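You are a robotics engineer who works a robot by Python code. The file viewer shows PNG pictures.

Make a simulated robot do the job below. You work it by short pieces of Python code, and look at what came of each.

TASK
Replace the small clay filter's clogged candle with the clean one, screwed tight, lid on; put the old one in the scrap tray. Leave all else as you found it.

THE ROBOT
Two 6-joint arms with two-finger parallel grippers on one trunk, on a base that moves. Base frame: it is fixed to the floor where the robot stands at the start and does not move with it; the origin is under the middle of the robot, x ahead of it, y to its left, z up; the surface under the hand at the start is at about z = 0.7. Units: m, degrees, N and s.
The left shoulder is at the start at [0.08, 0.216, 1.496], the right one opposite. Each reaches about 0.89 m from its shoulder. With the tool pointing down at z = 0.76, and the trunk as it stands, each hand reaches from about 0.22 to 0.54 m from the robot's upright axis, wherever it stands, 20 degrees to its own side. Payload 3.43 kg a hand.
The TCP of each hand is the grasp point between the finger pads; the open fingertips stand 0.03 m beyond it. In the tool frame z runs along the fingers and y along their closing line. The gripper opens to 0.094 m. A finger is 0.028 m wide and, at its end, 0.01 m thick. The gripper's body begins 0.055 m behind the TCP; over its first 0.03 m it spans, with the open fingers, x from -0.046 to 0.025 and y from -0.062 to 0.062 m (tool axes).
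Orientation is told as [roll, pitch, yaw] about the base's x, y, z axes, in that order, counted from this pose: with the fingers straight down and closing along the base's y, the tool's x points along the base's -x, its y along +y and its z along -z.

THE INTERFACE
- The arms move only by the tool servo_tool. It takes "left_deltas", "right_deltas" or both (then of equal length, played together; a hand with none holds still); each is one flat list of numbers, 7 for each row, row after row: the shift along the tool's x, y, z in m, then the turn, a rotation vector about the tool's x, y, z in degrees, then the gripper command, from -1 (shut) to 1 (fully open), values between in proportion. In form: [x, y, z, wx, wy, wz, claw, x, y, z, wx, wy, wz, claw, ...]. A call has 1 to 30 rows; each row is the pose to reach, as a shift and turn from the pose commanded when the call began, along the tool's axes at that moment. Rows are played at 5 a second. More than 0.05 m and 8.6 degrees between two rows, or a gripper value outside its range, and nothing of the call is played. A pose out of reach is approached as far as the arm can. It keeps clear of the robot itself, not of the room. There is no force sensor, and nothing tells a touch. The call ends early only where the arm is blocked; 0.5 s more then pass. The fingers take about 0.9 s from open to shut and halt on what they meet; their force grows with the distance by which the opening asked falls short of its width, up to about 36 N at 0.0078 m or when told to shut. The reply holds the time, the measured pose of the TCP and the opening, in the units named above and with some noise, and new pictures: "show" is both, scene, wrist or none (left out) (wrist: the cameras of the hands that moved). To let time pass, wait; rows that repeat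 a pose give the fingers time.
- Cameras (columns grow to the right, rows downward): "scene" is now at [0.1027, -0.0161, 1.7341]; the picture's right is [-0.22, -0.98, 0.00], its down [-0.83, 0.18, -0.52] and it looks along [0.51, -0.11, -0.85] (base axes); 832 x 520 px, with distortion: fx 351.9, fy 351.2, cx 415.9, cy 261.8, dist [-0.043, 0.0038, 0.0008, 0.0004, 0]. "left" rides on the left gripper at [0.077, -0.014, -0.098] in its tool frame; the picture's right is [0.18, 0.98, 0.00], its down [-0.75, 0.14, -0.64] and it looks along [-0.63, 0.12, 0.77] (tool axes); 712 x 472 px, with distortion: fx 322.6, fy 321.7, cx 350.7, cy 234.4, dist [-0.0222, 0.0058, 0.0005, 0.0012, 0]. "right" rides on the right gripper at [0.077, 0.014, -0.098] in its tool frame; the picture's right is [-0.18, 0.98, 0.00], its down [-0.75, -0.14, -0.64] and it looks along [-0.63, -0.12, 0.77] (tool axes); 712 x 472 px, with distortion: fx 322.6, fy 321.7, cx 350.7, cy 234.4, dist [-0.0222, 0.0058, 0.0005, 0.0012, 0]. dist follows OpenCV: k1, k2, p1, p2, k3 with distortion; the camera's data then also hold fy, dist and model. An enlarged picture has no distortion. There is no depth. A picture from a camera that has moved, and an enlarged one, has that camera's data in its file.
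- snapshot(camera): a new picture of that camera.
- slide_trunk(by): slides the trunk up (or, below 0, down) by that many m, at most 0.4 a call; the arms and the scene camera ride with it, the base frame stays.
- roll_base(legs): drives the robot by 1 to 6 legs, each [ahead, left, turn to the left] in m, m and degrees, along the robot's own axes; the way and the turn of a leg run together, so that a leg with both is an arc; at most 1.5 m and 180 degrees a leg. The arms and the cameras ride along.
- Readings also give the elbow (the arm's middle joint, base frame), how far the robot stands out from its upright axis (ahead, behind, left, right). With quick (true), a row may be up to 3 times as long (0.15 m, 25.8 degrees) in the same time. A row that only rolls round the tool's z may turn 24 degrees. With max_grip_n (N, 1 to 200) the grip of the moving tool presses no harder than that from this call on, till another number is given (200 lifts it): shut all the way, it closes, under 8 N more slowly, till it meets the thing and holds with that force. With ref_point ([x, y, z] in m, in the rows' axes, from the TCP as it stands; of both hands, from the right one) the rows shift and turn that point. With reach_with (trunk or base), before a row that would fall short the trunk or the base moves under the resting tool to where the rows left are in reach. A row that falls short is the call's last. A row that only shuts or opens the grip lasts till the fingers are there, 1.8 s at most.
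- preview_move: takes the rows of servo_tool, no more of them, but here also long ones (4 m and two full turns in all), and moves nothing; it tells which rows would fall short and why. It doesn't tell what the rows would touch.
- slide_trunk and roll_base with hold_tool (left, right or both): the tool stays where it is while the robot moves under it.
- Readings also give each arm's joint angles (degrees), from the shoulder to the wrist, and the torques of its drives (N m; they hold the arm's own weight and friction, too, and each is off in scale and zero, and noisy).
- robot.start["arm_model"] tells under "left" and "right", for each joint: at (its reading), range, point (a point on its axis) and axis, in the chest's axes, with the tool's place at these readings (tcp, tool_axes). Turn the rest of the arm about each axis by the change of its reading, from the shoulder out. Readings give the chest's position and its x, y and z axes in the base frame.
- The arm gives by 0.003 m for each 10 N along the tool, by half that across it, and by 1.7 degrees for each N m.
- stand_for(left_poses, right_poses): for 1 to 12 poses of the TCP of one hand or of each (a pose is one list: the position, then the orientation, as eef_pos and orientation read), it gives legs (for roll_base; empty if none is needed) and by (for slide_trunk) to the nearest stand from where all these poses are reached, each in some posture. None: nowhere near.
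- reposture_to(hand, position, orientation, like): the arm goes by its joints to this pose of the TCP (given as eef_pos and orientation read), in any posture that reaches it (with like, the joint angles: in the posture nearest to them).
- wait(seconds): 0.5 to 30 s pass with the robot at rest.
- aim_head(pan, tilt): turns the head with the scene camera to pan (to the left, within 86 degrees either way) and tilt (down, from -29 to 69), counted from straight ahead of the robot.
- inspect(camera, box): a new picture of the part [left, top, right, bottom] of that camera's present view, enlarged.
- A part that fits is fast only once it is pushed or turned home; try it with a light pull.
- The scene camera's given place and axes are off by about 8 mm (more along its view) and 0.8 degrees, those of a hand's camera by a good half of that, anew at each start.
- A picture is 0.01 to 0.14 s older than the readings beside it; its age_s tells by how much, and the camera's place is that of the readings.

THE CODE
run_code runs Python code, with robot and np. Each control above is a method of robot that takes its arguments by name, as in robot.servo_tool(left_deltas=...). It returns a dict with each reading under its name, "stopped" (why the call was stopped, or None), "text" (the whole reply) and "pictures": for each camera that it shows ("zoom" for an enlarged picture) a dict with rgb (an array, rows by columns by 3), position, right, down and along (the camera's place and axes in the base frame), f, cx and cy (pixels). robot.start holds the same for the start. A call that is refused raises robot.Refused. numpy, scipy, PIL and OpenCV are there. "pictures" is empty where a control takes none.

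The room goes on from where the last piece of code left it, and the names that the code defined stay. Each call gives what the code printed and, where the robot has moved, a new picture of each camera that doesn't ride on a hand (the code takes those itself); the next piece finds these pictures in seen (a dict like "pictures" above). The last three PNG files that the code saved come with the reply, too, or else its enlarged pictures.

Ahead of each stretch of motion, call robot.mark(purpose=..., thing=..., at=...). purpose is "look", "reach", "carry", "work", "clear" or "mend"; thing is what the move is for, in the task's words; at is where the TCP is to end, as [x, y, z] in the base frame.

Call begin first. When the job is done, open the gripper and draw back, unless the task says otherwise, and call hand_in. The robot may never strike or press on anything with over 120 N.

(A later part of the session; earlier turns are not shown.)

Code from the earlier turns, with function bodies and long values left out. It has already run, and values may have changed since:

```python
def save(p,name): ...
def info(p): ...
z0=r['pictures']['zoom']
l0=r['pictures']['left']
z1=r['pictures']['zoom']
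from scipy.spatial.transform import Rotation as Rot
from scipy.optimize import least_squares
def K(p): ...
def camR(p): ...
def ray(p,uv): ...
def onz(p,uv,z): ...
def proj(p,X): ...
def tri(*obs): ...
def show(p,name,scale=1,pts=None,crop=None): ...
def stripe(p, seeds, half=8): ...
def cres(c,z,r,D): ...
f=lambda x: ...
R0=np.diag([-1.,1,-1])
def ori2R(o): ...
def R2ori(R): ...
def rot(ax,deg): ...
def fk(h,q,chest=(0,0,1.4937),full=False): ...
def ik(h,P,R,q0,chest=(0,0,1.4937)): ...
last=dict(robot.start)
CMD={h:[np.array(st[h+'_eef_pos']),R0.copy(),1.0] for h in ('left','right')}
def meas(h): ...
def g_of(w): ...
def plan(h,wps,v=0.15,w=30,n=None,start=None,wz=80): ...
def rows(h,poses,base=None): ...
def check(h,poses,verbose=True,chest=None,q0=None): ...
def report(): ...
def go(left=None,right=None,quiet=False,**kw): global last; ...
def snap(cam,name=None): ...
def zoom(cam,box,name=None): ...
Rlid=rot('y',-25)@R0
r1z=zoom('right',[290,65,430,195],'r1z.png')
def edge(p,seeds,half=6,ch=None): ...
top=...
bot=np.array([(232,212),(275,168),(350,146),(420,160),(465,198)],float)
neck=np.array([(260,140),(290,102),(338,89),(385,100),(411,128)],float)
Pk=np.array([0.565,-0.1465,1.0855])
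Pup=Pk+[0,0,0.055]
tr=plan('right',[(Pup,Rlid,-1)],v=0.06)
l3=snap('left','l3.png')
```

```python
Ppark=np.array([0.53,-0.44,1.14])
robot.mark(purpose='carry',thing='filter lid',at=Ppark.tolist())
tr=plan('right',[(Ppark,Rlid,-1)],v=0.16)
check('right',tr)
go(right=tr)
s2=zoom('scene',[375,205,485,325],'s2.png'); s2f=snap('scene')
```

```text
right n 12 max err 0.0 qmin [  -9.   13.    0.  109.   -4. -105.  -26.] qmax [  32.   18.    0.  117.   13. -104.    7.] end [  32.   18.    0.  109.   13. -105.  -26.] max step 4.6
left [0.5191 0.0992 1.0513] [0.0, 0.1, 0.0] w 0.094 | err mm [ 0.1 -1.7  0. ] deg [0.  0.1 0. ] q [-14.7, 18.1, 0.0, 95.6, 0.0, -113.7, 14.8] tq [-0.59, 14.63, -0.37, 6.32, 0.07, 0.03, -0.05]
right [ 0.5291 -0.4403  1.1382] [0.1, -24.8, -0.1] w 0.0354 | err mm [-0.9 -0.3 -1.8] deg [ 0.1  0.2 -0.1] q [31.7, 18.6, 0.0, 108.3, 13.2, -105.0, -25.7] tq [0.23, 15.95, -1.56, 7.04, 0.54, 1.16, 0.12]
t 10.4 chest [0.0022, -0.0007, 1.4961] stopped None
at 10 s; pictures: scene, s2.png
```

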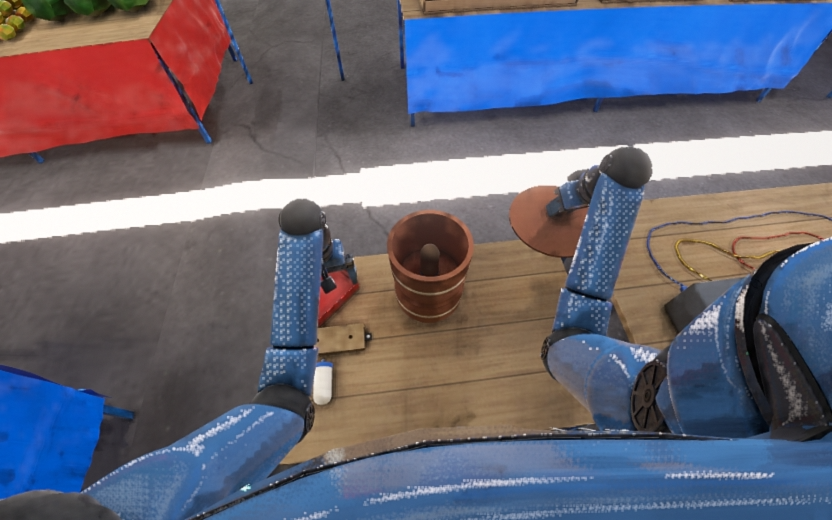

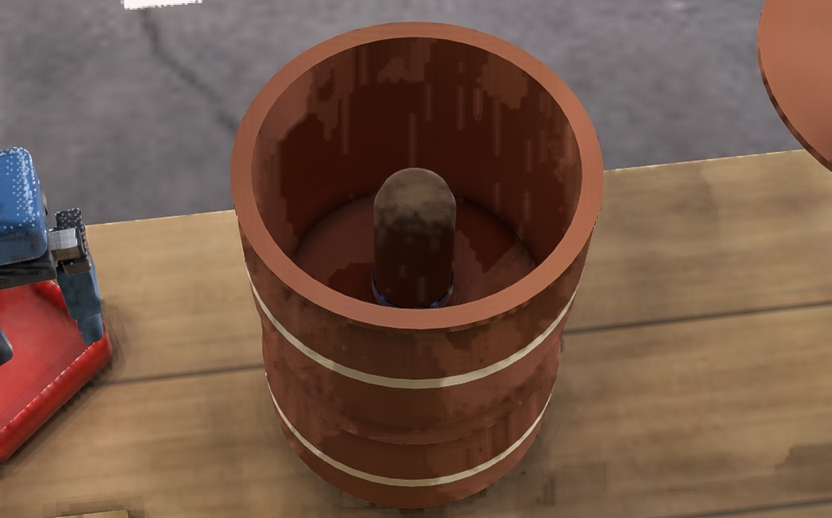

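```python
outer=edge(s2,[(231,175),(245,110),(290,58),(350,30),(418,22),(490,33),(550,65),(590,115),(603,175),(590,230),(550,283),(490,317),(418,328),(345,317),(285,283),(245,232)],5)
inner=edge(s2,[(252,172),(265,118),(305,70),(360,44),(418,37),(480,47),(535,76),(570,120),(582,172),(570,222),(535,267),(480,297),(418,308),(355,297),(300,266),(264,222)],5)
for z in (1.015,1.02,1.025):
    a=least_squares(lambda x:cres(x[:2],z,x[2],{'a':(s2,outer)}),[.57,-.15,.1]).x
    b=least_squares(lambda x:cres(x[:2],z,x[2],{'a':(s2,inner)}),[.57,-.15,.1]).x
    o,v=ray(s2,(415,209)); t=((a[:2]-o[:2])@v[:2])/(v[:2]@v[:2]); C=o+t*v
    o,v=ray(s2,(413,283)); t2=((a[:2]-o[:2])@v[:2])/(v[:2]@v[:2]); C2=o+t2*v
    print(z,a,b,'dome centre',C,'r',t*41/s2['f'],'collar',C2)
# rim in left camera
print(info(l3))
zl=zoom('left',[0,120,160,350],'zl.png')
```

```text
1.015 [ 0.5812 -0.1579  0.1074] [ 0.5814 -0.1578  0.0951] dome centre [ 0.581  -0.1586  0.9685] r 0.024744889878118972 collar [ 0.5805 -0.1602  0.88  ]
1.02 [ 0.5779 -0.1569  0.1066] [ 0.5781 -0.1568  0.0944] dome centre [ 0.5777 -0.1576  0.9739] r 0.024572835292247467 collar [ 0.5772 -0.1592  0.886 ]
1.025 [ 0.5746 -0.156   0.1059] [ 0.5748 -0.1558  0.0937] dome centre [ 0.5744 -0.1566  0.9792] r 0.024400780708494944 collar [ 0.5739 -0.1582  0.8919]
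{'position': [0.442, 0.0847, 1.1488], 'right': [-0.1837, 0.983, 0.0006], 'down': [0.7544, 0.1406, 0.6411], 'along': [0.6302, 0.1183, -0.7674], 'f': 322.6, 'cx': 350.7, 'cy': 234.4, 'fy': 321.7, 'dist': [-0.0222, 0.0058, 0.0005, 0.0012, 0.0], 'model': 'radial', 'age_s': 0.047}
at 10 s; pictures: zl.png
```

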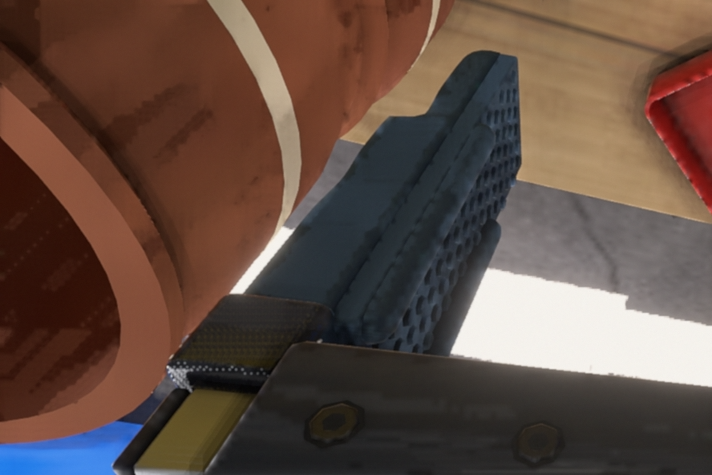

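```python
F=np.array([0.571,-0.1465])
def Rz(y): return rot('z',y)@R0
P1=np.r_[F,1.125]
tr=plan('left',[((0.545,0.03,1.095),Rz(-35),1),((0.566,-0.07,1.122),Rz(-75),1),(P1,Rz(-105),1)],v=0.15,w=40)
check('left',tr)
print(robot.preview_move(left_deltas=rows('left',tr))['text'])
robot.mark(purpose='reach',thing='clogged candle',at=[F[0],F[1],0.97])
go(left=tr)
l4=snap('left','l4.png'); s4=zoom('scene',[250,250,400,420],'s4.png')
```

```text
left n 17 max err 6.2 qmin [ -36.   18.    0.   58.    0. -115.  -69.] qmax [ -15.   48.    0.   96.    0. -106.   14.] end [ -36.   48.    0.   58.    0. -106.  -69.] max step 6.2
left hand would fall short: row 4, 5, 6, 7, 8 (row 4: joint 5 at its end (1 is at the shoulder); short by 0.008 m and 3.0 degrees; another posture of the arm reaches the last pose; with reach_with the robot looks for a place from which the rows are in reach)
left [0.5309 0.074  1.0706] [0.1, -0.2, -14.1] w 0.094 | err mm [-40.1 220.5 -54.4] deg [-0.1 -0.2 90.9] q [-17.5, 21.7, 0.0, 93.8, -0.1, -115.2, 3.5] tq [-0.09, 15.62, -0.66, 6.69, 0.02, -0.06, -0.08]
right [ 0.5313 -0.4396  1.1378] [0.1, -24.8, -0.1] w 0.0354 | err mm [ 1.3  0.4 -2.2] deg [ 0.1  0.2 -0.1] q [31.7, 18.6, 0.0, 108.2, 13.2, -105.0, -25.7] tq [0.75, 16.12, -1.73, 6.91, 0.65, 1.14, 0.12]
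t 12.2 chest [0.0021, -0.0006, 1.4958] stopped None
at 12 s; pictures: scene, l4.png, s4.png
```

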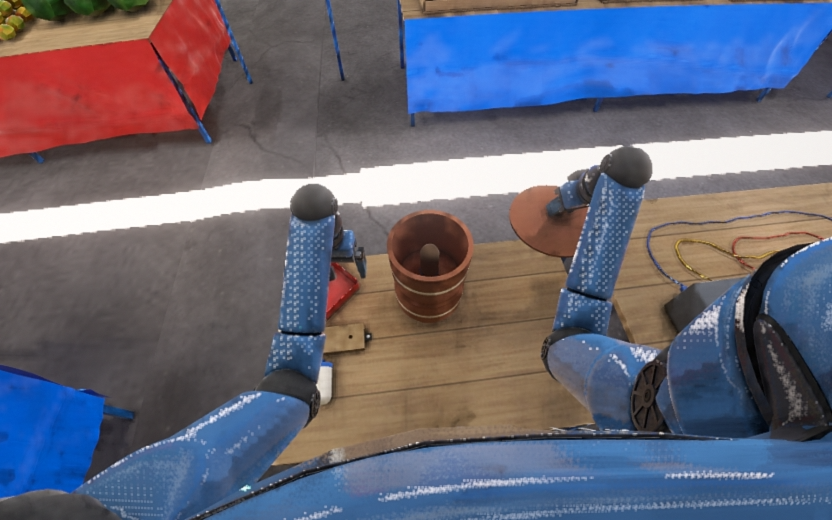

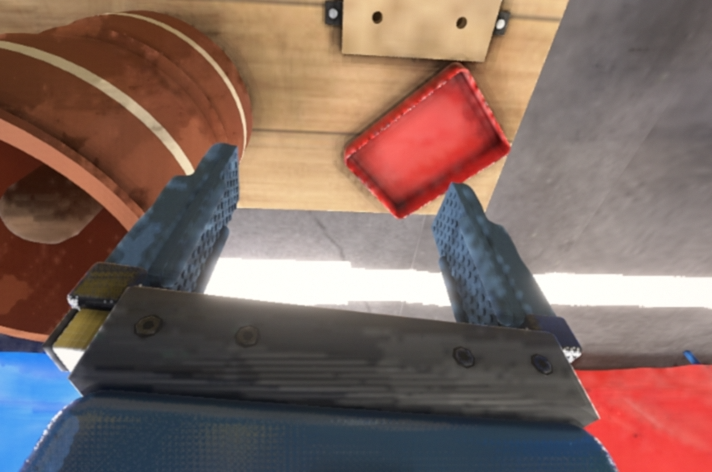

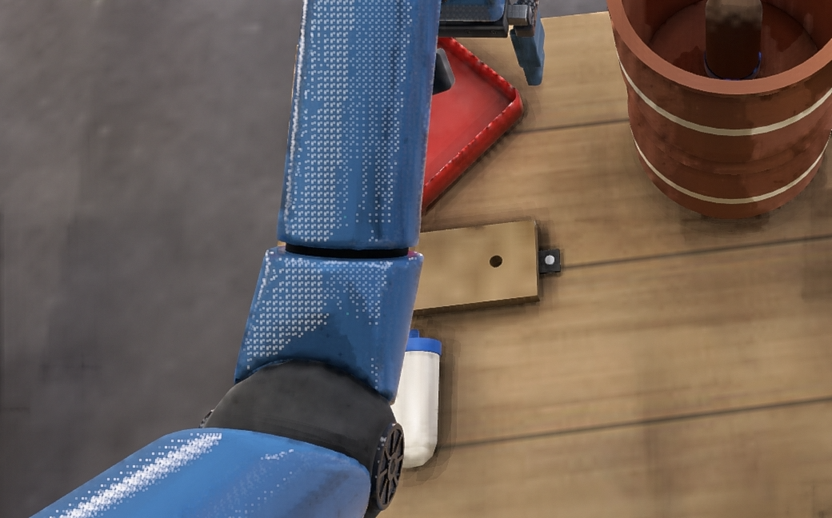

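```python
print(last['text'])
def sync(h):
    P,R=meas(h); CMD[h][0]=P; CMD[h][1]=R
sync('left')
def ok(h,tr):
    good=True
    for a in range(0,len(tr),30):
        sub=tr[a:a+30] if a==0 else tr[:a+30][::int(np.ceil(len(tr[:a+30])/30))]
        t=robot.preview_move(**{h+'_deltas':rows(h,sub)})['text']
        if 'every row is in reach' not in t: print(t); good=False
    return good
tr=plan('left',[((0.552,0.0,1.082),Rz(-45),1),((0.566,-0.08,1.105),Rz(-78),1),(np.r_[F,1.115],Rz(-105),1)],v=0.15,w=40)
Q,E=check('left',tr); print(Q[:,5].round(1))
if ok('left',tr):
    go(left=tr)
    l5=snap('left','l5.png'); s5=zoom('scene',[250,250,400,420],'s5.png')
```

```text
time_s: 12.2
left_eef_pos: [0.5309, 0.074, 1.0706]
left_orientation: [0.1, -0.2, -14.1]
left_width: 0.094
left_joint angles: [-17.5, 21.7, 0.0, 93.8, -0.1, -115.2, 3.5]
left_joint torques: [-0.09, 15.62, -0.66, 6.69, 0.02, -0.06, -0.08]
left_elbow: [0.2411, 0.1642, 1.1732]
left hand out of reach, approached as far as the arm can: row 4 (row 4: joint 5 at its end (1 is at the shoulder); short by 0.01 m and 4.0 degrees)
right_eef_pos: [0.5313, -0.4396, 1.1378]
right_orientation: [0.1, -24.8, -0.1]
right_width: 0.0354
right_joint angles: [31.7, 18.6, 0.0, 108.2, 13.2, -105.0, -25.7]
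right_joint torques: [0.75, 16.12, -1.73, 6.91, 0.65, 1.14, 0.12]
right_elbow: [0.2095, -0.2937, 1.1621]
left joints allow a turn about the tool's z of: [170.0, -160.0]
trunk travel left (down, up): [-0.827, 0.013]
robot x, y, heading: [0.0002, -0.0009, -0.1]
stands out: [0.58, 0.332, 0.304, 0.492]
chest position: [0.0021, -0.0006, 1.4958]
chest axes: [[1.0, 0.0, -0.0009], [0.0, 1.0, 0.0007], [0.0009, -0.0007, 1.0]]
head pan, tilt: [-12.4, 58.3]
left n 15 max err 0.6 qmin [ -36.   22.    0.   57.   -0. -115.  -69.] qmax [ -18.   47.    0.   94.    0. -104.    2.] end [ -36.   47.    0.   57.    0. -104.  -69.] max step 6.1
[-115.  -114.8 -114.3 -113.7 -113.1 -112.5 -112.  -111.4 -110.8 -109.8
 -108.6 -107.1 -105.6 -104.6 -104.3]
left [ 0.5713 -0.148   1.1145] [0.0, 0.2, -104.7] w 0.094 | err mm [ 0.3 -1.5 -0.5] deg [ 0.2 -0.1  0.3] q [-36.5, 47.8, 0.0, 56.1, -0.1, -104.1, -68.2] tq [0.0, 22.41, -0.39, 6.71, 0.04, 0.01, -0.02]
right [ 0.5313 -0.4396  1.1378] [0.1, -24.8, -0.1] w 0.0354 | err mm [ 1.3  0.4 -2.2] deg [ 0.1  0.2 -0.1] q [31.7, 18.6, 0.0, 108.2, 13.2, -105.0, -25.7] tq [0.9, 16.25, -1.62, 6.98, 0.6, 1.13, 0.14]
t 15.6 chest [0.0021, -0.0006, 1.4958] stopped None
at 16 s; pictures: scene, l5.png, s5.png
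```

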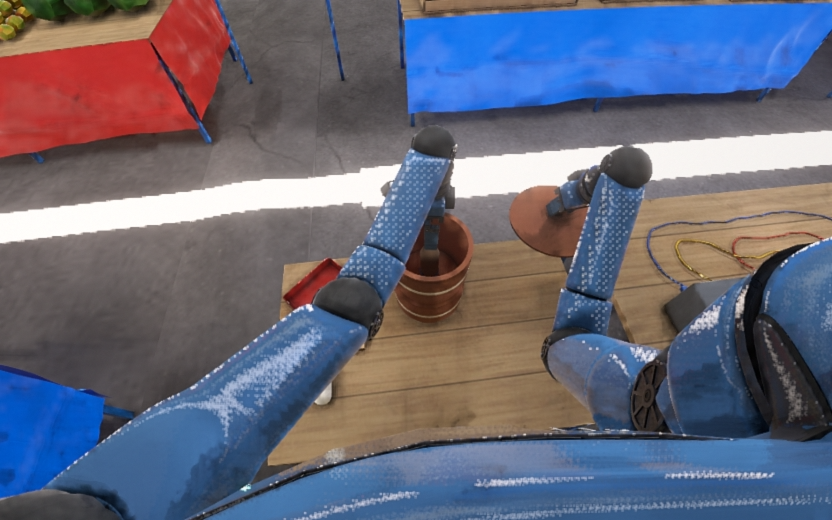

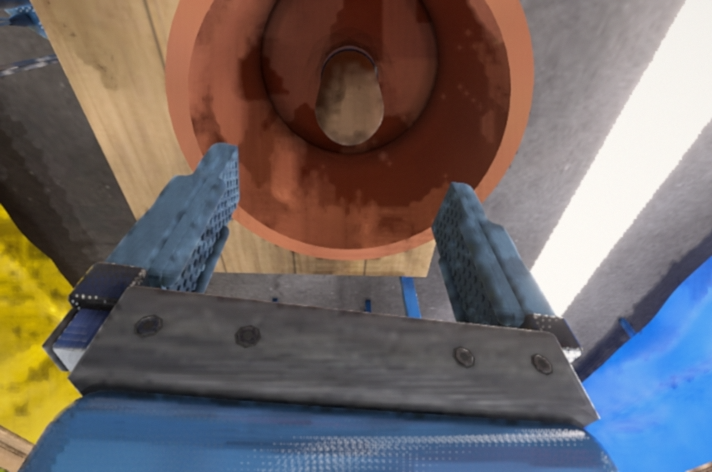

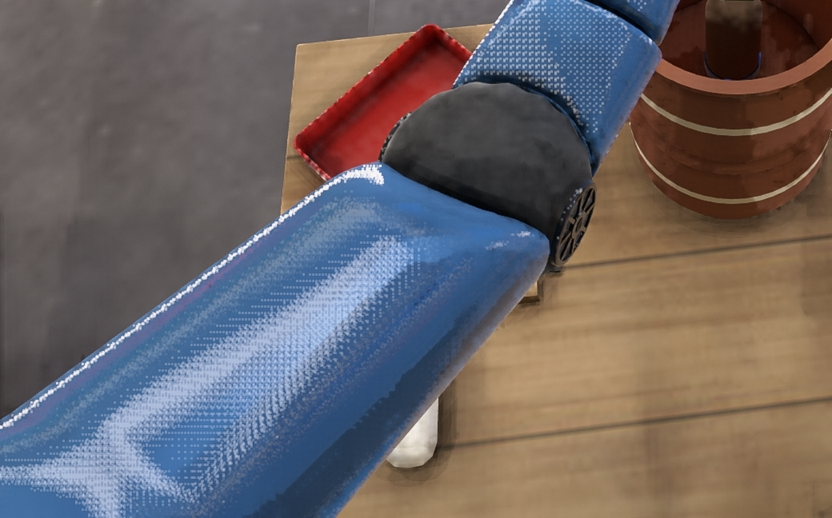

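```python
print(last['text'].split('\n')[13:15])
l5z=zoom('left',[250,10,450,170],'l5z.png')
def trunk(by,**kw):
    global last
    before={h:meas(h)[0] for h in CMD}
    r=robot.slide_trunk(by=by,**kw); last=r
    for h in CMD:
        d=meas(h)[0]-before[h]; print(h,'moved',d)
        CMD[h][0]=CMD[h][0]+d
    report(); return r
robot.mark(purpose='reach',thing='clogged candle',at=[F[0],F[1],0.97])
trunk(-0.04)
l6=snap('left'); l6z=zoom('left',[250,10,450,200])
tr=plan('left',[(np.r_[F,1.05],Rz(-196),1)],v=0.1,w=42)
Q,E=check('left',tr)
if ok('left',tr):
    go(left=tr)
    l7=snap('left','l7.png'); l7z=zoom('left',[250,40,450,240],'l7z.png')
    print(last['text'])
```

```text
["left joints allow a turn about the tool's z of: [100.0, -240.0]", 'trunk travel left (down, up): [-0.827, 0.013]']
left moved [-0.0002  0.0005 -0.0401]
right moved [-0.0018 -0.0016 -0.0393]
left [ 0.5711 -0.1475  1.0744] [-0.1, 0.1, -104.5] w 0.094 | err mm [ 0.3 -1.5 -0.5] deg [0.1 0.1 0.5] q [-36.5, 47.8, 0.0, 56.2, 0.0, -104.1, -68.1] tq [-0.48, 23.01, -0.53, 6.64, 0.0, 0.11, -0.04]
right [ 0.5295 -0.4412  1.0985] [0.1, -24.8, -0.1] w 0.0354 | err mm [ 1.3  0.4 -2.2] deg [ 0.1  0.2 -0.1] q [31.7, 18.6, 0.0, 108.3, 13.2, -105.0, -25.7] tq [0.69, 15.86, -1.65, 6.63, 0.57, 1.23, 0.09]
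t 16.7 chest [0.0016, -0.0006, 1.4551] stopped None
left n 14 max err 0.0 qmin [ -36.   47.    0.   53.    0. -104. -160.] qmax [ -36.   47.    0.   57.    0. -100.  -70.] end [ -36.   47.    0.   53.    0. -100. -160.] max step 8.1
left [ 0.571  -0.1467  1.0497] [-0.1, -0.2, 164.1] w 0.094 | err mm [ 0.  -0.2 -0.3] deg [0.2 0.2 0.1] q [-36.5, 47.3, 0.0, 52.8, -0.1, -100.3, -159.4] tq [-0.56, 22.7, -0.54, 7.06, -0.03, 0.0, -0.05]
right [ 0.5297 -0.4404  1.0969] [0.1, -24.8, -0.1] w 0.0354 | err mm [ 1.5  1.2 -3.8] deg [ 0.1  0.2 -0.1] q [31.7, 18.6, 0.0, 108.2, 13.2, -105.0, -25.8] tq [0.68, 16.21, -1.55, 6.73, 0.62, 1.11, 0.08]
t 19.8 chest [0.0008, -0.0007, 1.4555] stopped None
time_s: 19.8
left_eef_pos: [0.571, -0.1467, 1.0497]
left_orientation: [-0.1, -0.2, 164.1]
left_width: 0.094
left_joint angles: [-36.5, 47.3, 0.0, 52.8, -0.1, -100.3, -159.4]
left_joint torques: [-0.56, 22.7, -0.54, 7.06, -0.03, 0.0, -0.05]
left_elbow: [0.3175, 0.0422, 1.2362]
right_eef_pos: [0.5297, -0.4404, 1.0969]
right_orientation: [0.1, -24.8, -0.1]
right_width: 0.0354
right_joint angles: [31.7, 18.6, 0.0, 108.2, 13.2, -105.0, -25.8]
right_joint torques: [0.68, 16.21, -1.55, 6.73, 0.62, 1.11, 0.08]
right_elbow: [0.2095, -0.2941, 1.1268]
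left joints allow a turn about the tool's z of: [10.0, -330.0]
trunk travel left (down, up): [-0.787, 0.053]
robot x, y, heading: [0.0002, -0.0009, -0.1]
stands out: [0.675, 0.332, 0.313, 0.492]
chest position: [0.0008, -0.0007, 1.4555]
chest axes: [[1.0, 0.0, -0.0009], [0.0, 1.0, 0.0006], [0.0009, -0.0006, 1.0]]
head pan, tilt: [-12.4, 58.3]
at 20 s; pictures: scene, l5z.png, l7.png, l7z.png
```

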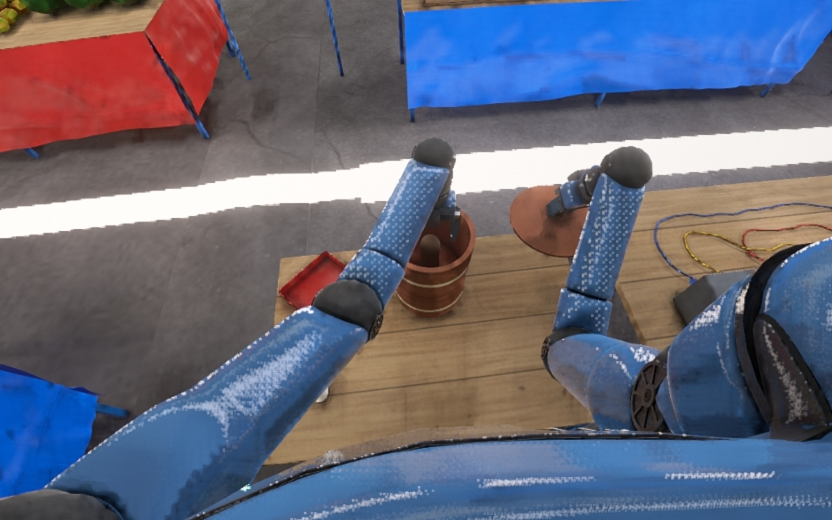

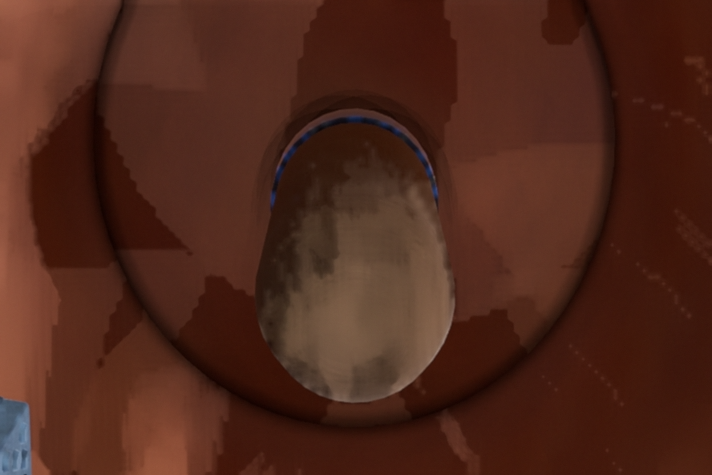

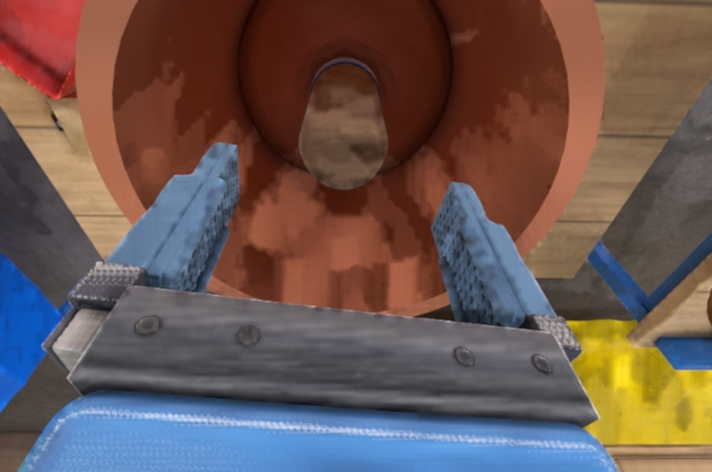

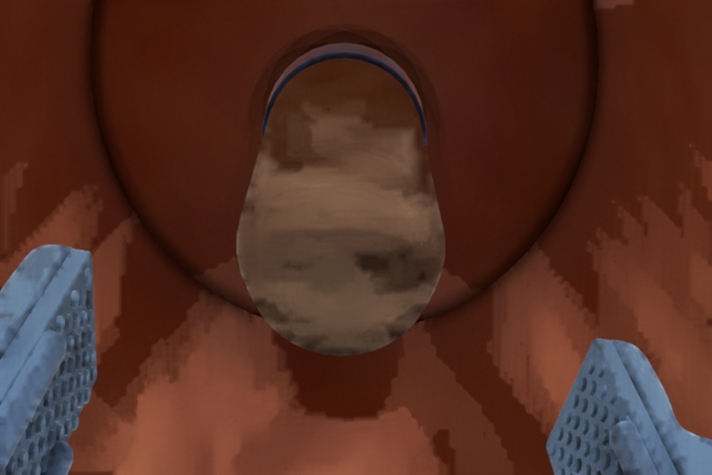

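```python
def corr(p,c):
    R=camR(p); R2=R@Rot.from_rotvec(np.radians(c[3:6])).as_matrix()
    q=dict(p); q['position']=np.array(p['position'])+R@(np.array(c[:3])/1000); q['right'],q['down'],q['along']=R2.T
    return q
def circ(c,z,r,a): a=np.radians(a); return np.c_[c[0]+r*np.cos(a),c[1]+r*np.sin(a),np.full(len(a),z)]
obs=[]  # (kind, picture, uv)
obs.append(('out',l5,edge(l5,[(176,10),(168,45),(166,85),(173,130),(186,165)],4)))
obs.append(('out',l5,edge(l5,[(245,232),(290,254),(345,262),(395,256),(425,244)],4)))
obs.append(('out',l5,edge(l5,[(495,192),(518,152),(532,105),(534,65),(524,12)],4)))
obs.append(('in',l5,edge(l5,[(208,10),(194,45),(189,85),(194,130)],4)))
obs.append(('in',l5,edge(l5,[(250,216),(295,240),(345,248),(395,242),(425,231)],4)))
obs.append(('in',l5,edge(l5,[(485,175),(502,140),(511,95),(508,55),(492,12)],4)))
obs.append(('out',l7,edge(l7,[(81,10),(76,55),(78,105),(92,160),(120,212)],4)))
obs.append(('out',l7,edge(l7,[(535,248),(570,198),(596,140),(605,80),(597,15)],4)))
obs.append(('in',l7,edge(l7,[(131,10),(117,50),(113,100),(121,150),(138,190)],4)))
obs.append(('in',l7,edge(l7,[(525,228),(550,185),(567,130),(568,80),(550,15)],4)))
obs.append(('out',l4,edge(l4,[(5,121),(50,143),(90,170),(125,198)],4)))
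obs.append(('in',l4,edge(l4,[(5,139),(45,160),(85,188),(118,216)],4)))
obs.append(('dome',l5z,edge(l5z,[(256,305),(264,345),(290,381),(322,398),(356,402),(392,395),(422,376),(446,342),(455,300)],5)))
obs.append(('dome',l7z,edge(l7z,[(237,255),(246,295),(272,330),(305,350),(338,355),(375,348),(408,329),(435,293),(445,250)],5)))
obs.append(('col',l5z,stripe(l5z,[(275,190),(288,155),(315,130),(352,120),(392,129),(420,155),(434,188)],0.5)))
obs.append(('col',l7z,stripe(l7z,[(266,122),(282,87),(310,63),(345,55),(382,64),(410,90),(425,128)],0.5)))
obs.append(('floor',l5z,np.array([(120,10),(97,110),(105,225),(150,318),(240,395),(360,427),(480,395),(570,305),(613,190),(612,90),(588,10)],float)))
obs.append(('floor',l7z,np.array([(95,10),(93,90),(115,190),(170,265),(245,313),(440,316),(520,262),(580,175),(598,80),(594,10)],float)))
def resid(x,obs,prior=True):
    c=x[:6]; C=x[6:8]; zr,Ro,Ri,zd,rc,zc,rcol,zf,rf=x[8:17]; o=[]
    for k,p,uv in obs:
        p2=corr(p,c)
        if k=='dome':
            O,v=ray(p2,uv); d=np.r_[C,zd]-O; o.append((np.linalg.norm(np.cross(v,d),axis=1)-rc)/0.0003)
        else:
            z,r,sg={'out':(zr,Ro,.0004),'in':(zr,Ri,.0004),'col':(zc,rcol,.0005),'floor':(zf,rf,.001)}[k]
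            o.append((np.linalg.norm(onz(p2,uv,z)[:,:2]-C,axis=1)-r)/sg)
    if prior: o+= [c[:3]/1.5,c[3:]/0.15]
    return np.concatenate(o)
x0=np.r_[np.zeros(6),F,1.025,.106,.094,.979,.0245,.89,.026,.87,.08]
s=least_squares(resid,x0,args=(obs,),loss='soft_l1'); print(s.x,np.std(s.fun))
cov=np.linalg.inv(s.jac.T@s.jac); print(np.sqrt(np.diag(cov)))
i=0
for k,p,uv in obs: print(k,s.fun[i:i+len(uv)].round(1)[:12]); i+=len(uv)
XB=s.x
```

```text
[ 2.7857 -0.6503 -0.5685 -0.0764  0.0288  0.4027  0.5726 -0.1471  1.0254
  0.1055  0.0934  0.9805  0.0242  0.9027  0.0247  0.8772  0.0846] 0.9284836441266681
[0.3934 1.175  1.3367 0.1422 0.1158 0.1344 0.0001 0.0001 0.0017 0.0002
 0.0002 0.0018 0.0002 0.0023 0.0002 0.0028 0.0007]
out [-0.2  0.3  0.9  0.5  0.2]
out [ 2.5  7.  -0.7 -0.1 -1.3]
out [ 0.8 -0.4  0.2  0.2  0.3]
in [-0.1  0.4  0.4  0.9]
in [ 0.5  0.1 -0.2  0.  -0.4]
in [-0.   0.2  0.3  0.1  0.4]
out [-0.1 -0.2 -0.1  0.2 -0.1]
out [-1.8 -0.7 -0.5 -0.6 -0.4]
in [-0.1 -0.2 -0.1  0.2 -0.4]
in [-0.6 -0.3  0.1 -0.   0.2]
out [-0.2  0.1 -0.4  1.3]
in [-0.4 -0.1 -0.3 -0.3]
dome [ 0.3 -1.1 -0.4  0.3  0.5  0.3 -0.8  0.3  0.7]
dome [-0.  -1.9 -0.3  0.3  0.3  0.6 -0.4 -0.8  0.7]
col [ 0.2 -0.3 -0.4  1.2 -0.2 -0.1  0.9 -0.6 -0.7  0.6 -0.8 -0.7]
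col [ 0.4 -0.8 -0.9 -0.  -0.8 -0.7  0.8 -0.5 -0.5  0.9 -0.3  0.1]
floor [ 0.1 -0.8 -0.1 -0.4 -1.7 -0.8  0.5  0.4  0.6  0.3  0.3]
floor [-0.4 -0.5  2.1  1.8  0.  -0.5 -0.2  0.8 -0.4 -0.2]
at 20 s; pictures: none, as the robot has not moved
```

```python
CL=XB[:6].copy(); F=XB[6:8].copy()
Pg=np.r_[F,0.972]
robot.mark(purpose='reach',thing='clogged candle',at=Pg.tolist())
tr=plan('left',[(np.r_[F,1.02],Rz(-198),1),(Pg,Rz(-200),g_of(0.072))],v=0.08)
tr+=[[Pg,Rz(-200),-1]]
check('left',tr)
if ok('left',tr):
    go(left=tr)
    l8=snap('left','l8.png'); s8=zoom('scene',[380,200,490,320],'s8.png')
```

```text
left n 8 max err 0.0 qmin [ -36.   47.    0.   34.    0.  -99. -164.] qmax [ -36.   49.    0.   52.    0.  -84. -160.] end [ -36.   49.    0.   34.    0.  -84. -164.] max step 4.0
left [ 0.5731 -0.1468  0.9729] [-0.2, 0.0, 160.0] w 0.0474 | err mm [0.5 0.3 0.9] deg [ 0.2 -0.1 -0. ] q [-36.4, 49.6, 0.0, 34.3, -0.1, -84.0, -163.7] tq [-1.83, 23.07, -0.26, 6.93, 0.98, 0.34, -0.02]
right [ 0.5299 -0.4399  1.0971] [0.1, -24.8, -0.1] w 0.0354 | err mm [ 1.7  1.7 -3.6] deg [ 0.1  0.2 -0.1] q [31.7, 18.6, 0.0, 108.2, 13.2, -105.0, -25.8] tq [0.97, 16.34, -1.72, 6.86, 0.63, 1.17, 0.08]
t 22.4 chest [0.0006, -0.0007, 1.4553] stopped None
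at 22 s; pictures: scene, l8.png, s8.png
```

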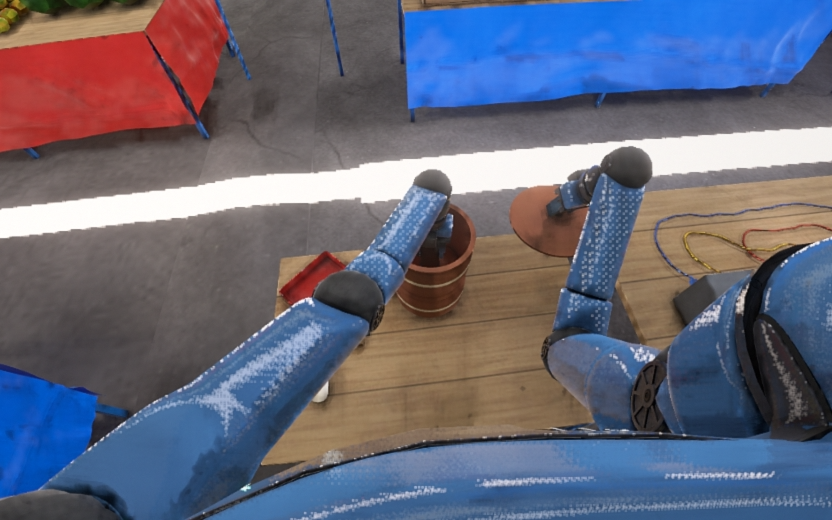

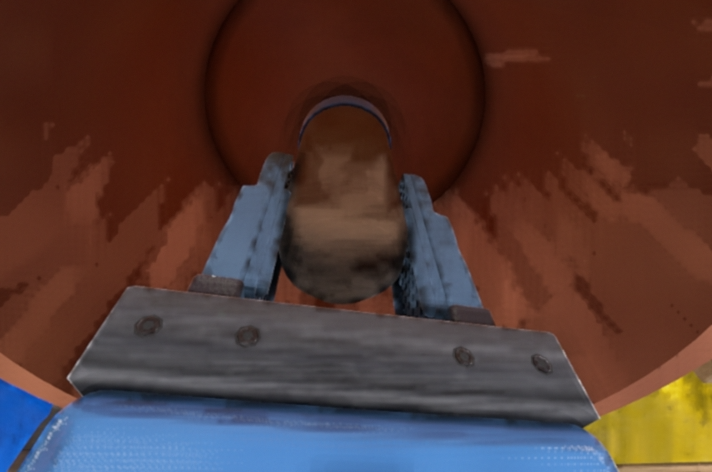

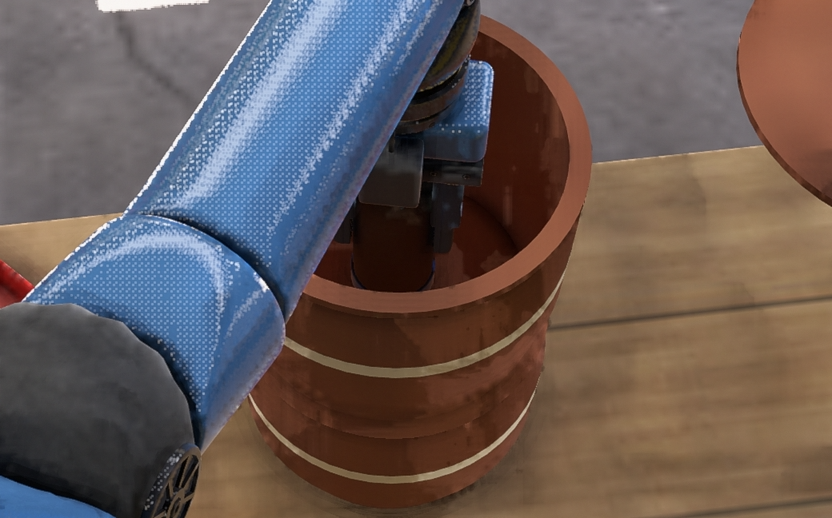

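```python
YAW=-200
def turn(h,C,y0,y1,z0,z1,step=12,g=-1):
    n=max(2,int(np.ceil(abs(y1-y0)/step))+1)
    u=np.arange(1,n+1)/n; a=min(0.5,1.0/n)
    s=np.where(u<a,u*u/(2*a),np.where(u>1-a,1-a-(1-u)**2/(2*a),u-a/2))/(1-a)
    return [[np.r_[C,z0+(z1-z0)*x],Rz(y0+(y1-y0)*x),g] for x in s]
robot.mark(purpose='work',thing='clogged candle',at=Pg.tolist())
tr=turn('left',F,-200,-160,0.972,0.972,step=8)
go(left=tr)
l9=snap('left','l9.png'); s9=zoom('scene',[380,200,490,320],'s9.png')
```

```text
left [ 0.574  -0.1472  0.9728] [-0.1, 0.0, -160.0] w 0.0474 | err mm [ 1.4 -0.1  0.8] deg [ 0.1  0.  -0. ] q [-36.4, 50.0, 0.0, 33.5, 0.0, -83.7, -123.6] tq [-2.47, 23.16, -0.27, 6.24, 0.7, 0.52, -0.01]
right [ 0.5306 -0.4402  1.0983] [0.1, -24.8, -0.1] w 0.0354 | err mm [ 2.4  1.4 -2.4] deg [ 0.1  0.2 -0.1] q [31.7, 18.6, 0.0, 108.2, 13.2, -105.0, -25.8] tq [0.82, 16.02, -1.63, 6.86, 0.64, 1.16, 0.07]
t 24.0 chest [0.0002, -0.0005, 1.4553] stopped None
at 24 s; pictures: scene, l9.png, s9.png
```

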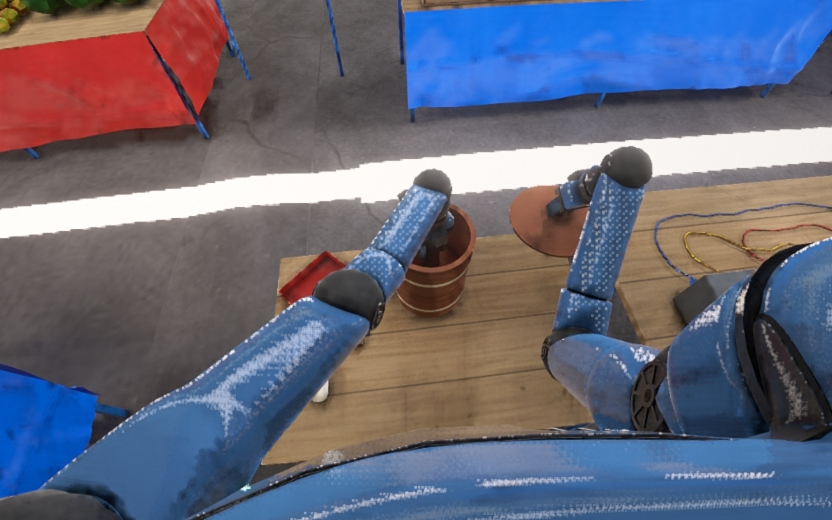

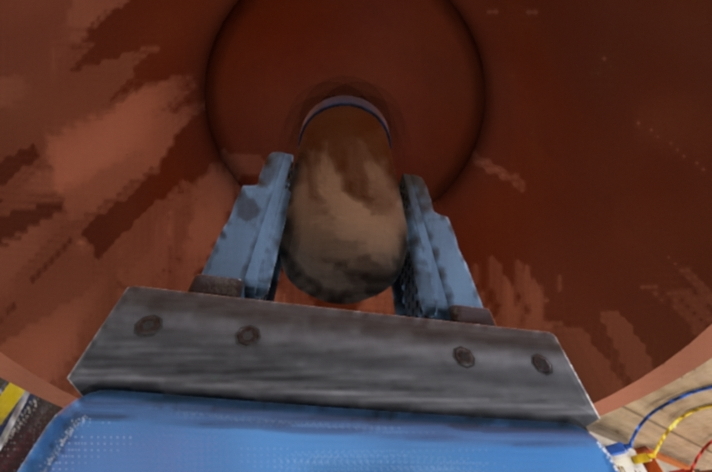

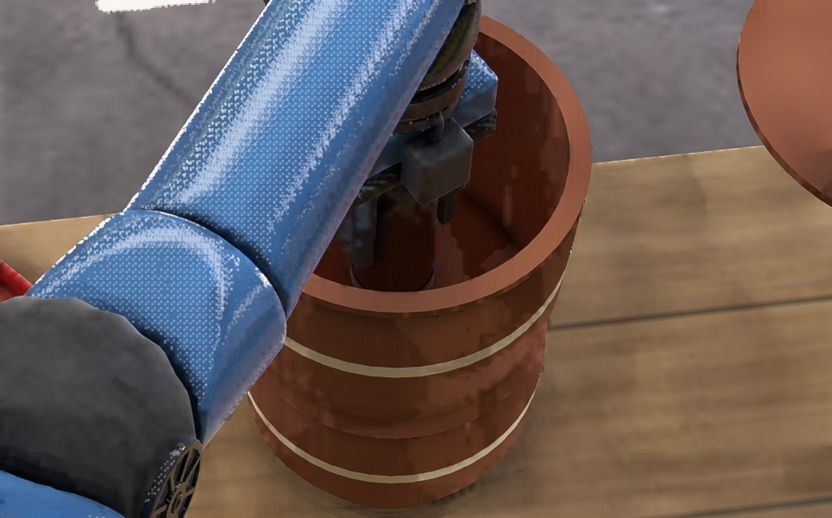

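```python
F2=np.array([0.5730,-0.1470])
tr=turn('left',F,-160,128,0.972,0.976,step=18)
print(len(tr))
if ok('left',tr):
    go(left=tr)
    l10=snap('left','l10.png'); s10=zoom('scene',[380,200,490,320],'s10.png'); l10z=zoom('left',[280,70,410,170],'l10z.png')
```

```text
17
left hand would fall short: row 11, 12, 13, 14, 15, 16, 17 (row 11: joint 6 at its end (1 is at the shoulder); short by 0.002 m and 122.0 degrees; another posture of the arm reaches the last pose; with reach_with the robot looks for a place from which the rows are in reach)
at 24 s; pictures: scene
```

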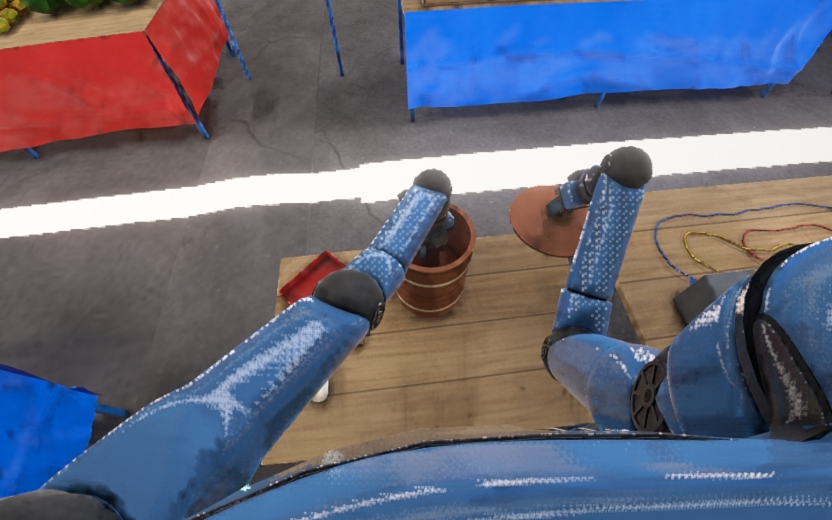

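```python
def rows(h,poses,base=None):
    P0,Rb,_=base or CMD[h]; o=[]; prev=np.zeros(3)
    for P,R,g in poses:
        rv=np.degrees(Rot.from_matrix(Rb.T@R).as_rotvec()); n=np.linalg.norm(rv)
        if n>1e-6:
            alt=rv-rv/n*360
            if np.linalg.norm(alt-prev)<np.linalg.norm(rv-prev): rv=alt
        prev=rv
        o+=list(Rb.T@(P-P0))+list(rv)+[g]
    return [float(x) for x in o]
print(np.array(rows('left',tr)).reshape(-1,7)[[0,5,10,-1]])
if ok('left',tr):
    robot.mark(purpose='work',thing='clogged candle',at=[F[0],F[1],0.976])
    go(left=tr)
    l10=snap('left','l10.png'); s10=zoom('scene',[380,200,490,320],'s10.png'); l10z=zoom('left',[280,70,410,170],'l10z.png')
```

```text
[[   0.        0.       -0.0001    0.        0.       -9.       -1.    ]
 [   0.        0.       -0.0014   -0.       -0.      -99.       -1.    ]
 [   0.        0.       -0.0026    0.        0.     -189.       -1.    ]
 [   0.        0.       -0.004     0.        0.     -288.       -1.    ]]
left [ 0.5736 -0.1464  0.9738] [-0.1, -0.2, 128.2] w 0.0474 | err mm [ 1.   0.7 -2.2] deg [0.2 0.  0.2] q [-36.4, 49.4, 0.0, 35.0, -0.2, -84.5, 164.7] tq [-4.05, 24.82, -0.31, 7.13, 1.48, -0.05, 0.07]
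right [ 0.5322 -0.4399  1.0973] [0.0, -24.8, -0.1] w 0.0354 | err mm [ 4.   1.7 -3.4] deg [ 0.   0.2 -0.1] q [31.7, 18.6, 0.0, 108.2, 13.2, -105.0, -25.8] tq [0.94, 15.94, -1.53, 6.95, 0.62, 1.16, 0.09]
t 27.8 chest [0.0011, -0.0003, 1.4553] stopped None
at 28 s; pictures: scene, l10.png, s10.png, l10z.png
```

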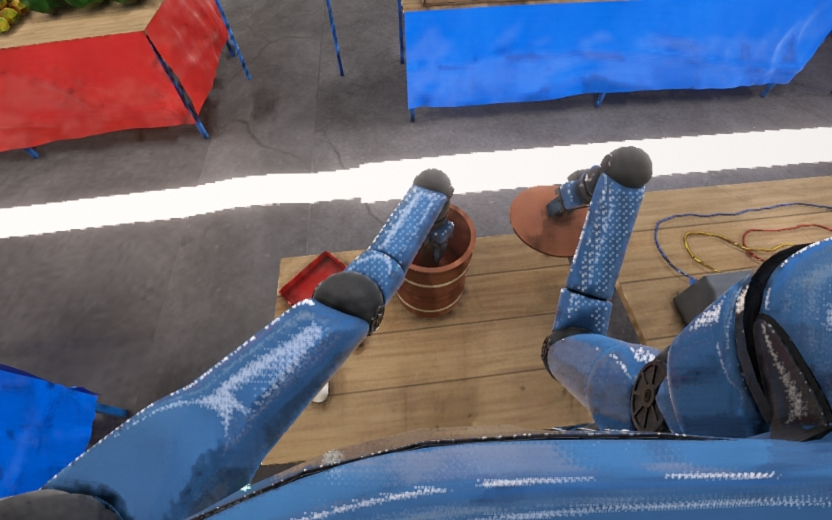

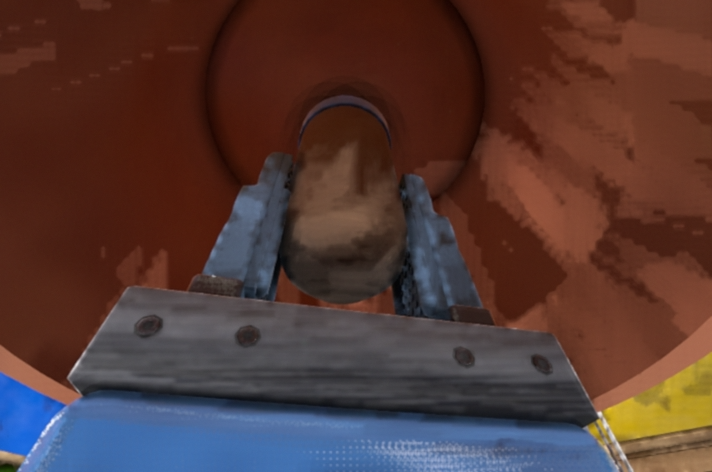

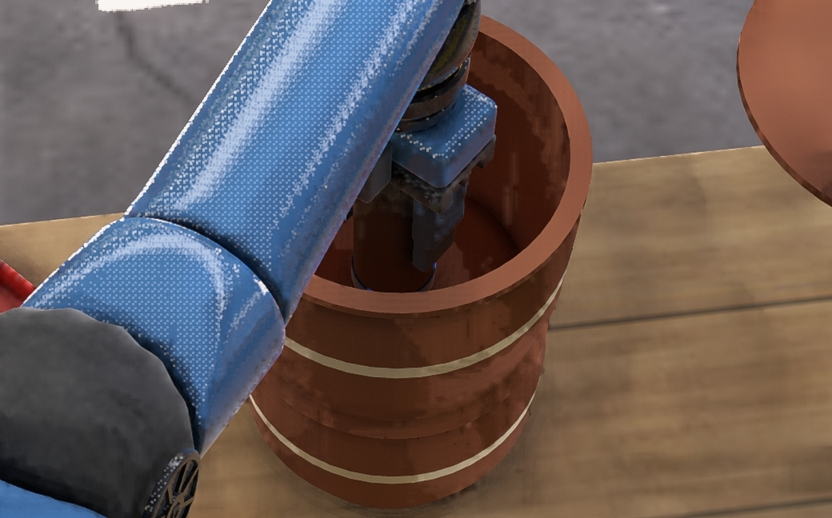

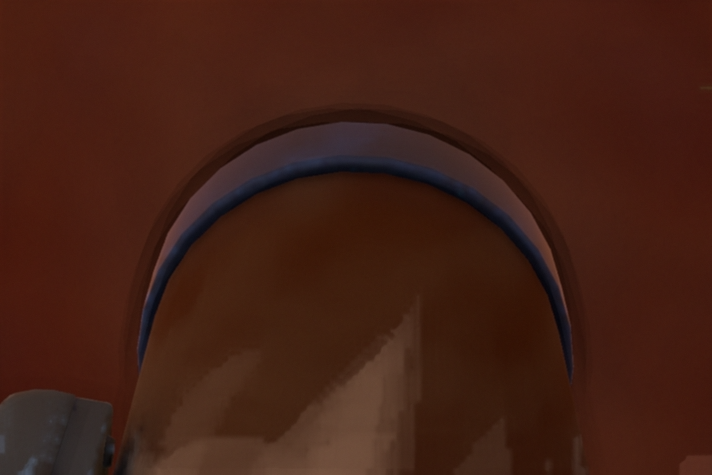

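```python
robot.mark(purpose='work',thing='clogged candle',at=[F[0],F[1],0.979])
go(left=[[np.r_[F2,0.9775],Rz(128),-1],[np.r_[F2,0.979],Rz(128),-1]])
l11=snap('left'); l11z=zoom('left',[280,70,410,170],'l11z.png')
```

```text
left [ 0.5737 -0.1464  0.9738] [0.0, -0.2, 128.3] w 0.0474 | err mm [ 0.7  0.6 -5.2] deg [0.2 0.1 0.3] q [-36.4, 48.9, 0.0, 36.2, -0.2, -85.0, 164.7] tq [-2.74, 27.72, -0.85, 9.12, 1.06, -0.3, 0.02]
right [ 0.531  -0.442   1.0961] [0.1, -24.8, -0.1] w 0.0354 | err mm [ 2.8 -0.4 -4.6] deg [ 0.1  0.2 -0.1] q [31.7, 18.7, 0.0, 108.2, 13.2, -105.0, -25.7] tq [0.7, 16.65, -1.46, 6.96, 0.6, 1.11, 0.11]
t 28.3 chest [0.0032, -0.0004, 1.455] stopped None
at 28 s; pictures: scene, l11z.png
```

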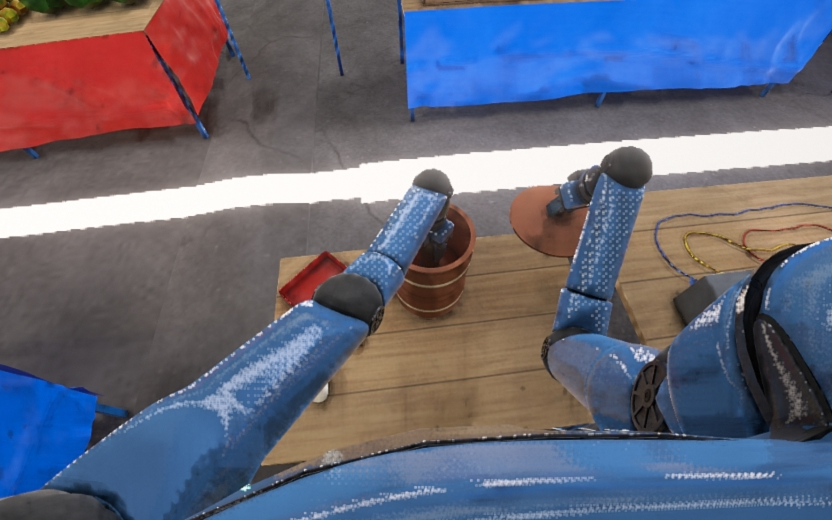

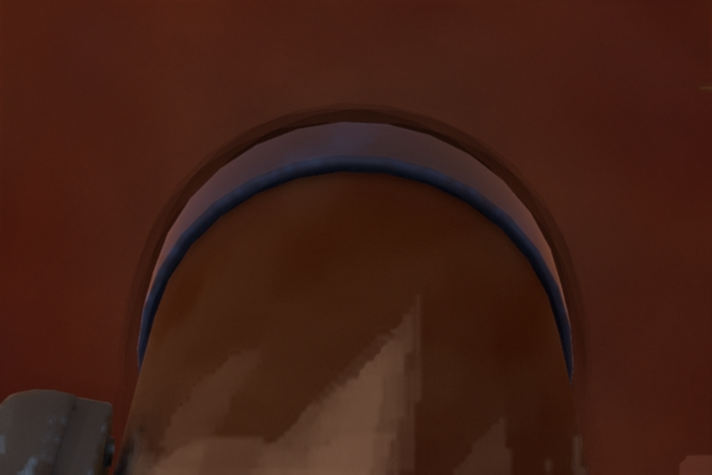

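```python
print('cam in z0',proj(z0,l0['position']),'cam in s9',proj(s9,l9['position']), l9['position'])
F2=np.array([0.5734,-0.1468])
go_=g_of(0.068)
robot.mark(purpose='work',thing='clogged candle',at=[F2[0],F2[1],0.974])
tr=[[np.r_[F2,0.974],Rz(128),-1],[np.r_[F2,0.974],Rz(128),go_]]+turn('left',F2,128,-200,0.974,0.973,step=22,g=go_)
tr+=[[np.r_[F2,0.973],Rz(-200),-1]]
print(len(tr))
if ok('left',tr):
    go(left=tr)
    l12=snap('left','l12.png')
```

```text
cam in z0 [277.0268 204.3313] cam in s9 [287.2824  12.2853] [ 0.6405 -0.1088  1.0712]
19
left [ 0.5746 -0.1466  0.9719] [0.1, -0.1, 159.9] w 0.0478 | err mm [ 1.2  0.2 -1.1] deg [-0.1  0.1 -0.1] q [-36.3, 49.8, 0.0, 34.0, 0.0, -83.8, -163.8] tq [-2.28, 22.8, -0.34, 6.87, 0.52, 0.33, -0.04]
right [ 0.5322 -0.4406  1.0987] [0.0, -24.8, -0.1] w 0.0354 | err mm [ 4.  1. -2.] deg [ 0.   0.2 -0.1] q [31.7, 18.6, 0.0, 108.2, 13.2, -105.0, -25.8] tq [0.89, 16.05, -1.57, 6.75, 0.63, 1.15, 0.09]
t 34.0 chest [0.0006, -0.0005, 1.454] stopped None
at 34 s; pictures: scene, l12.png
```

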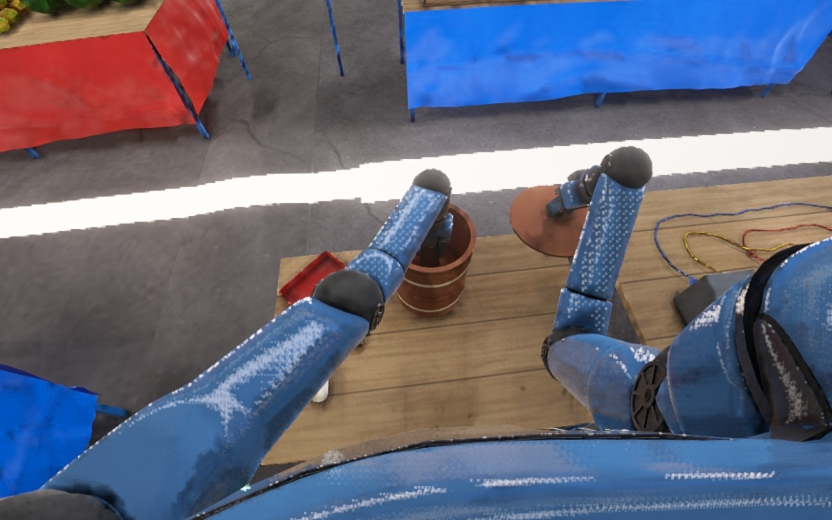

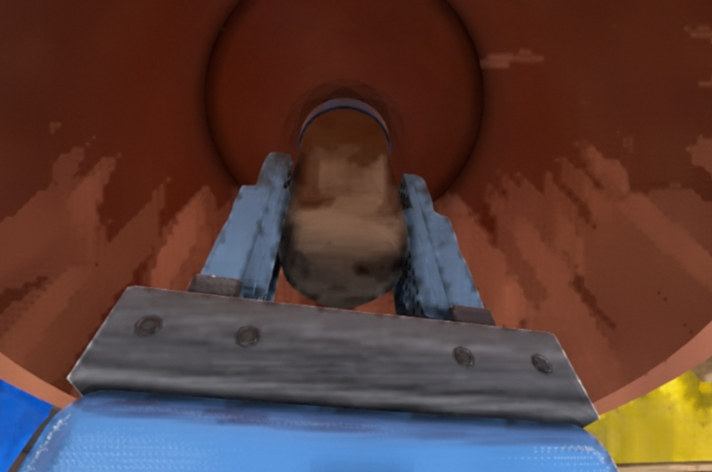

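```python
robot.mark(purpose='work',thing='clogged candle',at=[F2[0],F2[1],0.979])
tr=turn('left',F2,-200,20,0.976,0.979,step=18)
if ok('left',tr):
    go(left=tr)
    l13=snap('left','l13.png'); s13=zoom('scene',[380,200,490,320],'s13.png')
def toolray(p,uv,P,R):
    o,v=ray(p,uv); o=o+np.array([0,0.009,0]); return R.T@(o-P),R.T@v
def tri_rays(L):
    A=np.zeros((3,3));b=np.zeros(3)
    for o,v in L:
        Pm=np.eye(3)-np.outer(v,v);A+=Pm;b+=Pm@o
    X=np.linalg.solve(A,b); return X,[np.linalg.norm(np.cross(v,X-o)) for o,v in L]
for a,b in (((392,172),(437,160)),((420,207),(468,187)),((362,205),(417,207))):
    print(tri_rays([toolray(s8,a,np.array([0.5731,-0.1468,0.9729]),Rz(160)),toolray(s9,b,np.array([0.574,-0.1472,0.9728]),Rz(-160))]))
```

```text
left [ 0.5749 -0.1483  0.9724] [0.2, -0.1, 20.1] w 0.0478 | err mm [ 1.5 -1.5 -6.6] deg [ 0.2 -0.   0.1] q [-36.4, 49.3, 0.0, 35.4, -0.1, -84.6, 56.6] tq [-1.75, 29.91, -0.61, 9.71, 0.62, -0.14, 0.03]
right [ 0.5325 -0.4402  1.0969] [0.2, -24.7, -0.2] w 0.0354 | err mm [ 4.3  1.4 -3.8] deg [ 0.2  0.3 -0.1] q [31.7, 18.7, 0.0, 108.2, 13.2, -105.0, -25.8] tq [0.88, 16.23, -1.55, 6.8, 0.62, 1.15, 0.09]
t 37.2 chest [0.0033, -0.0022, 1.4543] stopped None
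(array([-0.0347, -0.0003, -0.0784]), [np.float64(0.0006907654514539015), np.float64(0.0006907654514538838)])
(array([-0.0426,  0.0153, -0.056 ]), [np.float64(0.0020406836479747513), np.float64(0.0020406836479747704)])
(array([-0.0399, -0.0149, -0.0527]), [np.float64(0.0007327629444121469), np.float64(0.000732762944412218)])
at 37 s; pictures: scene, l13.png, s13.png
```

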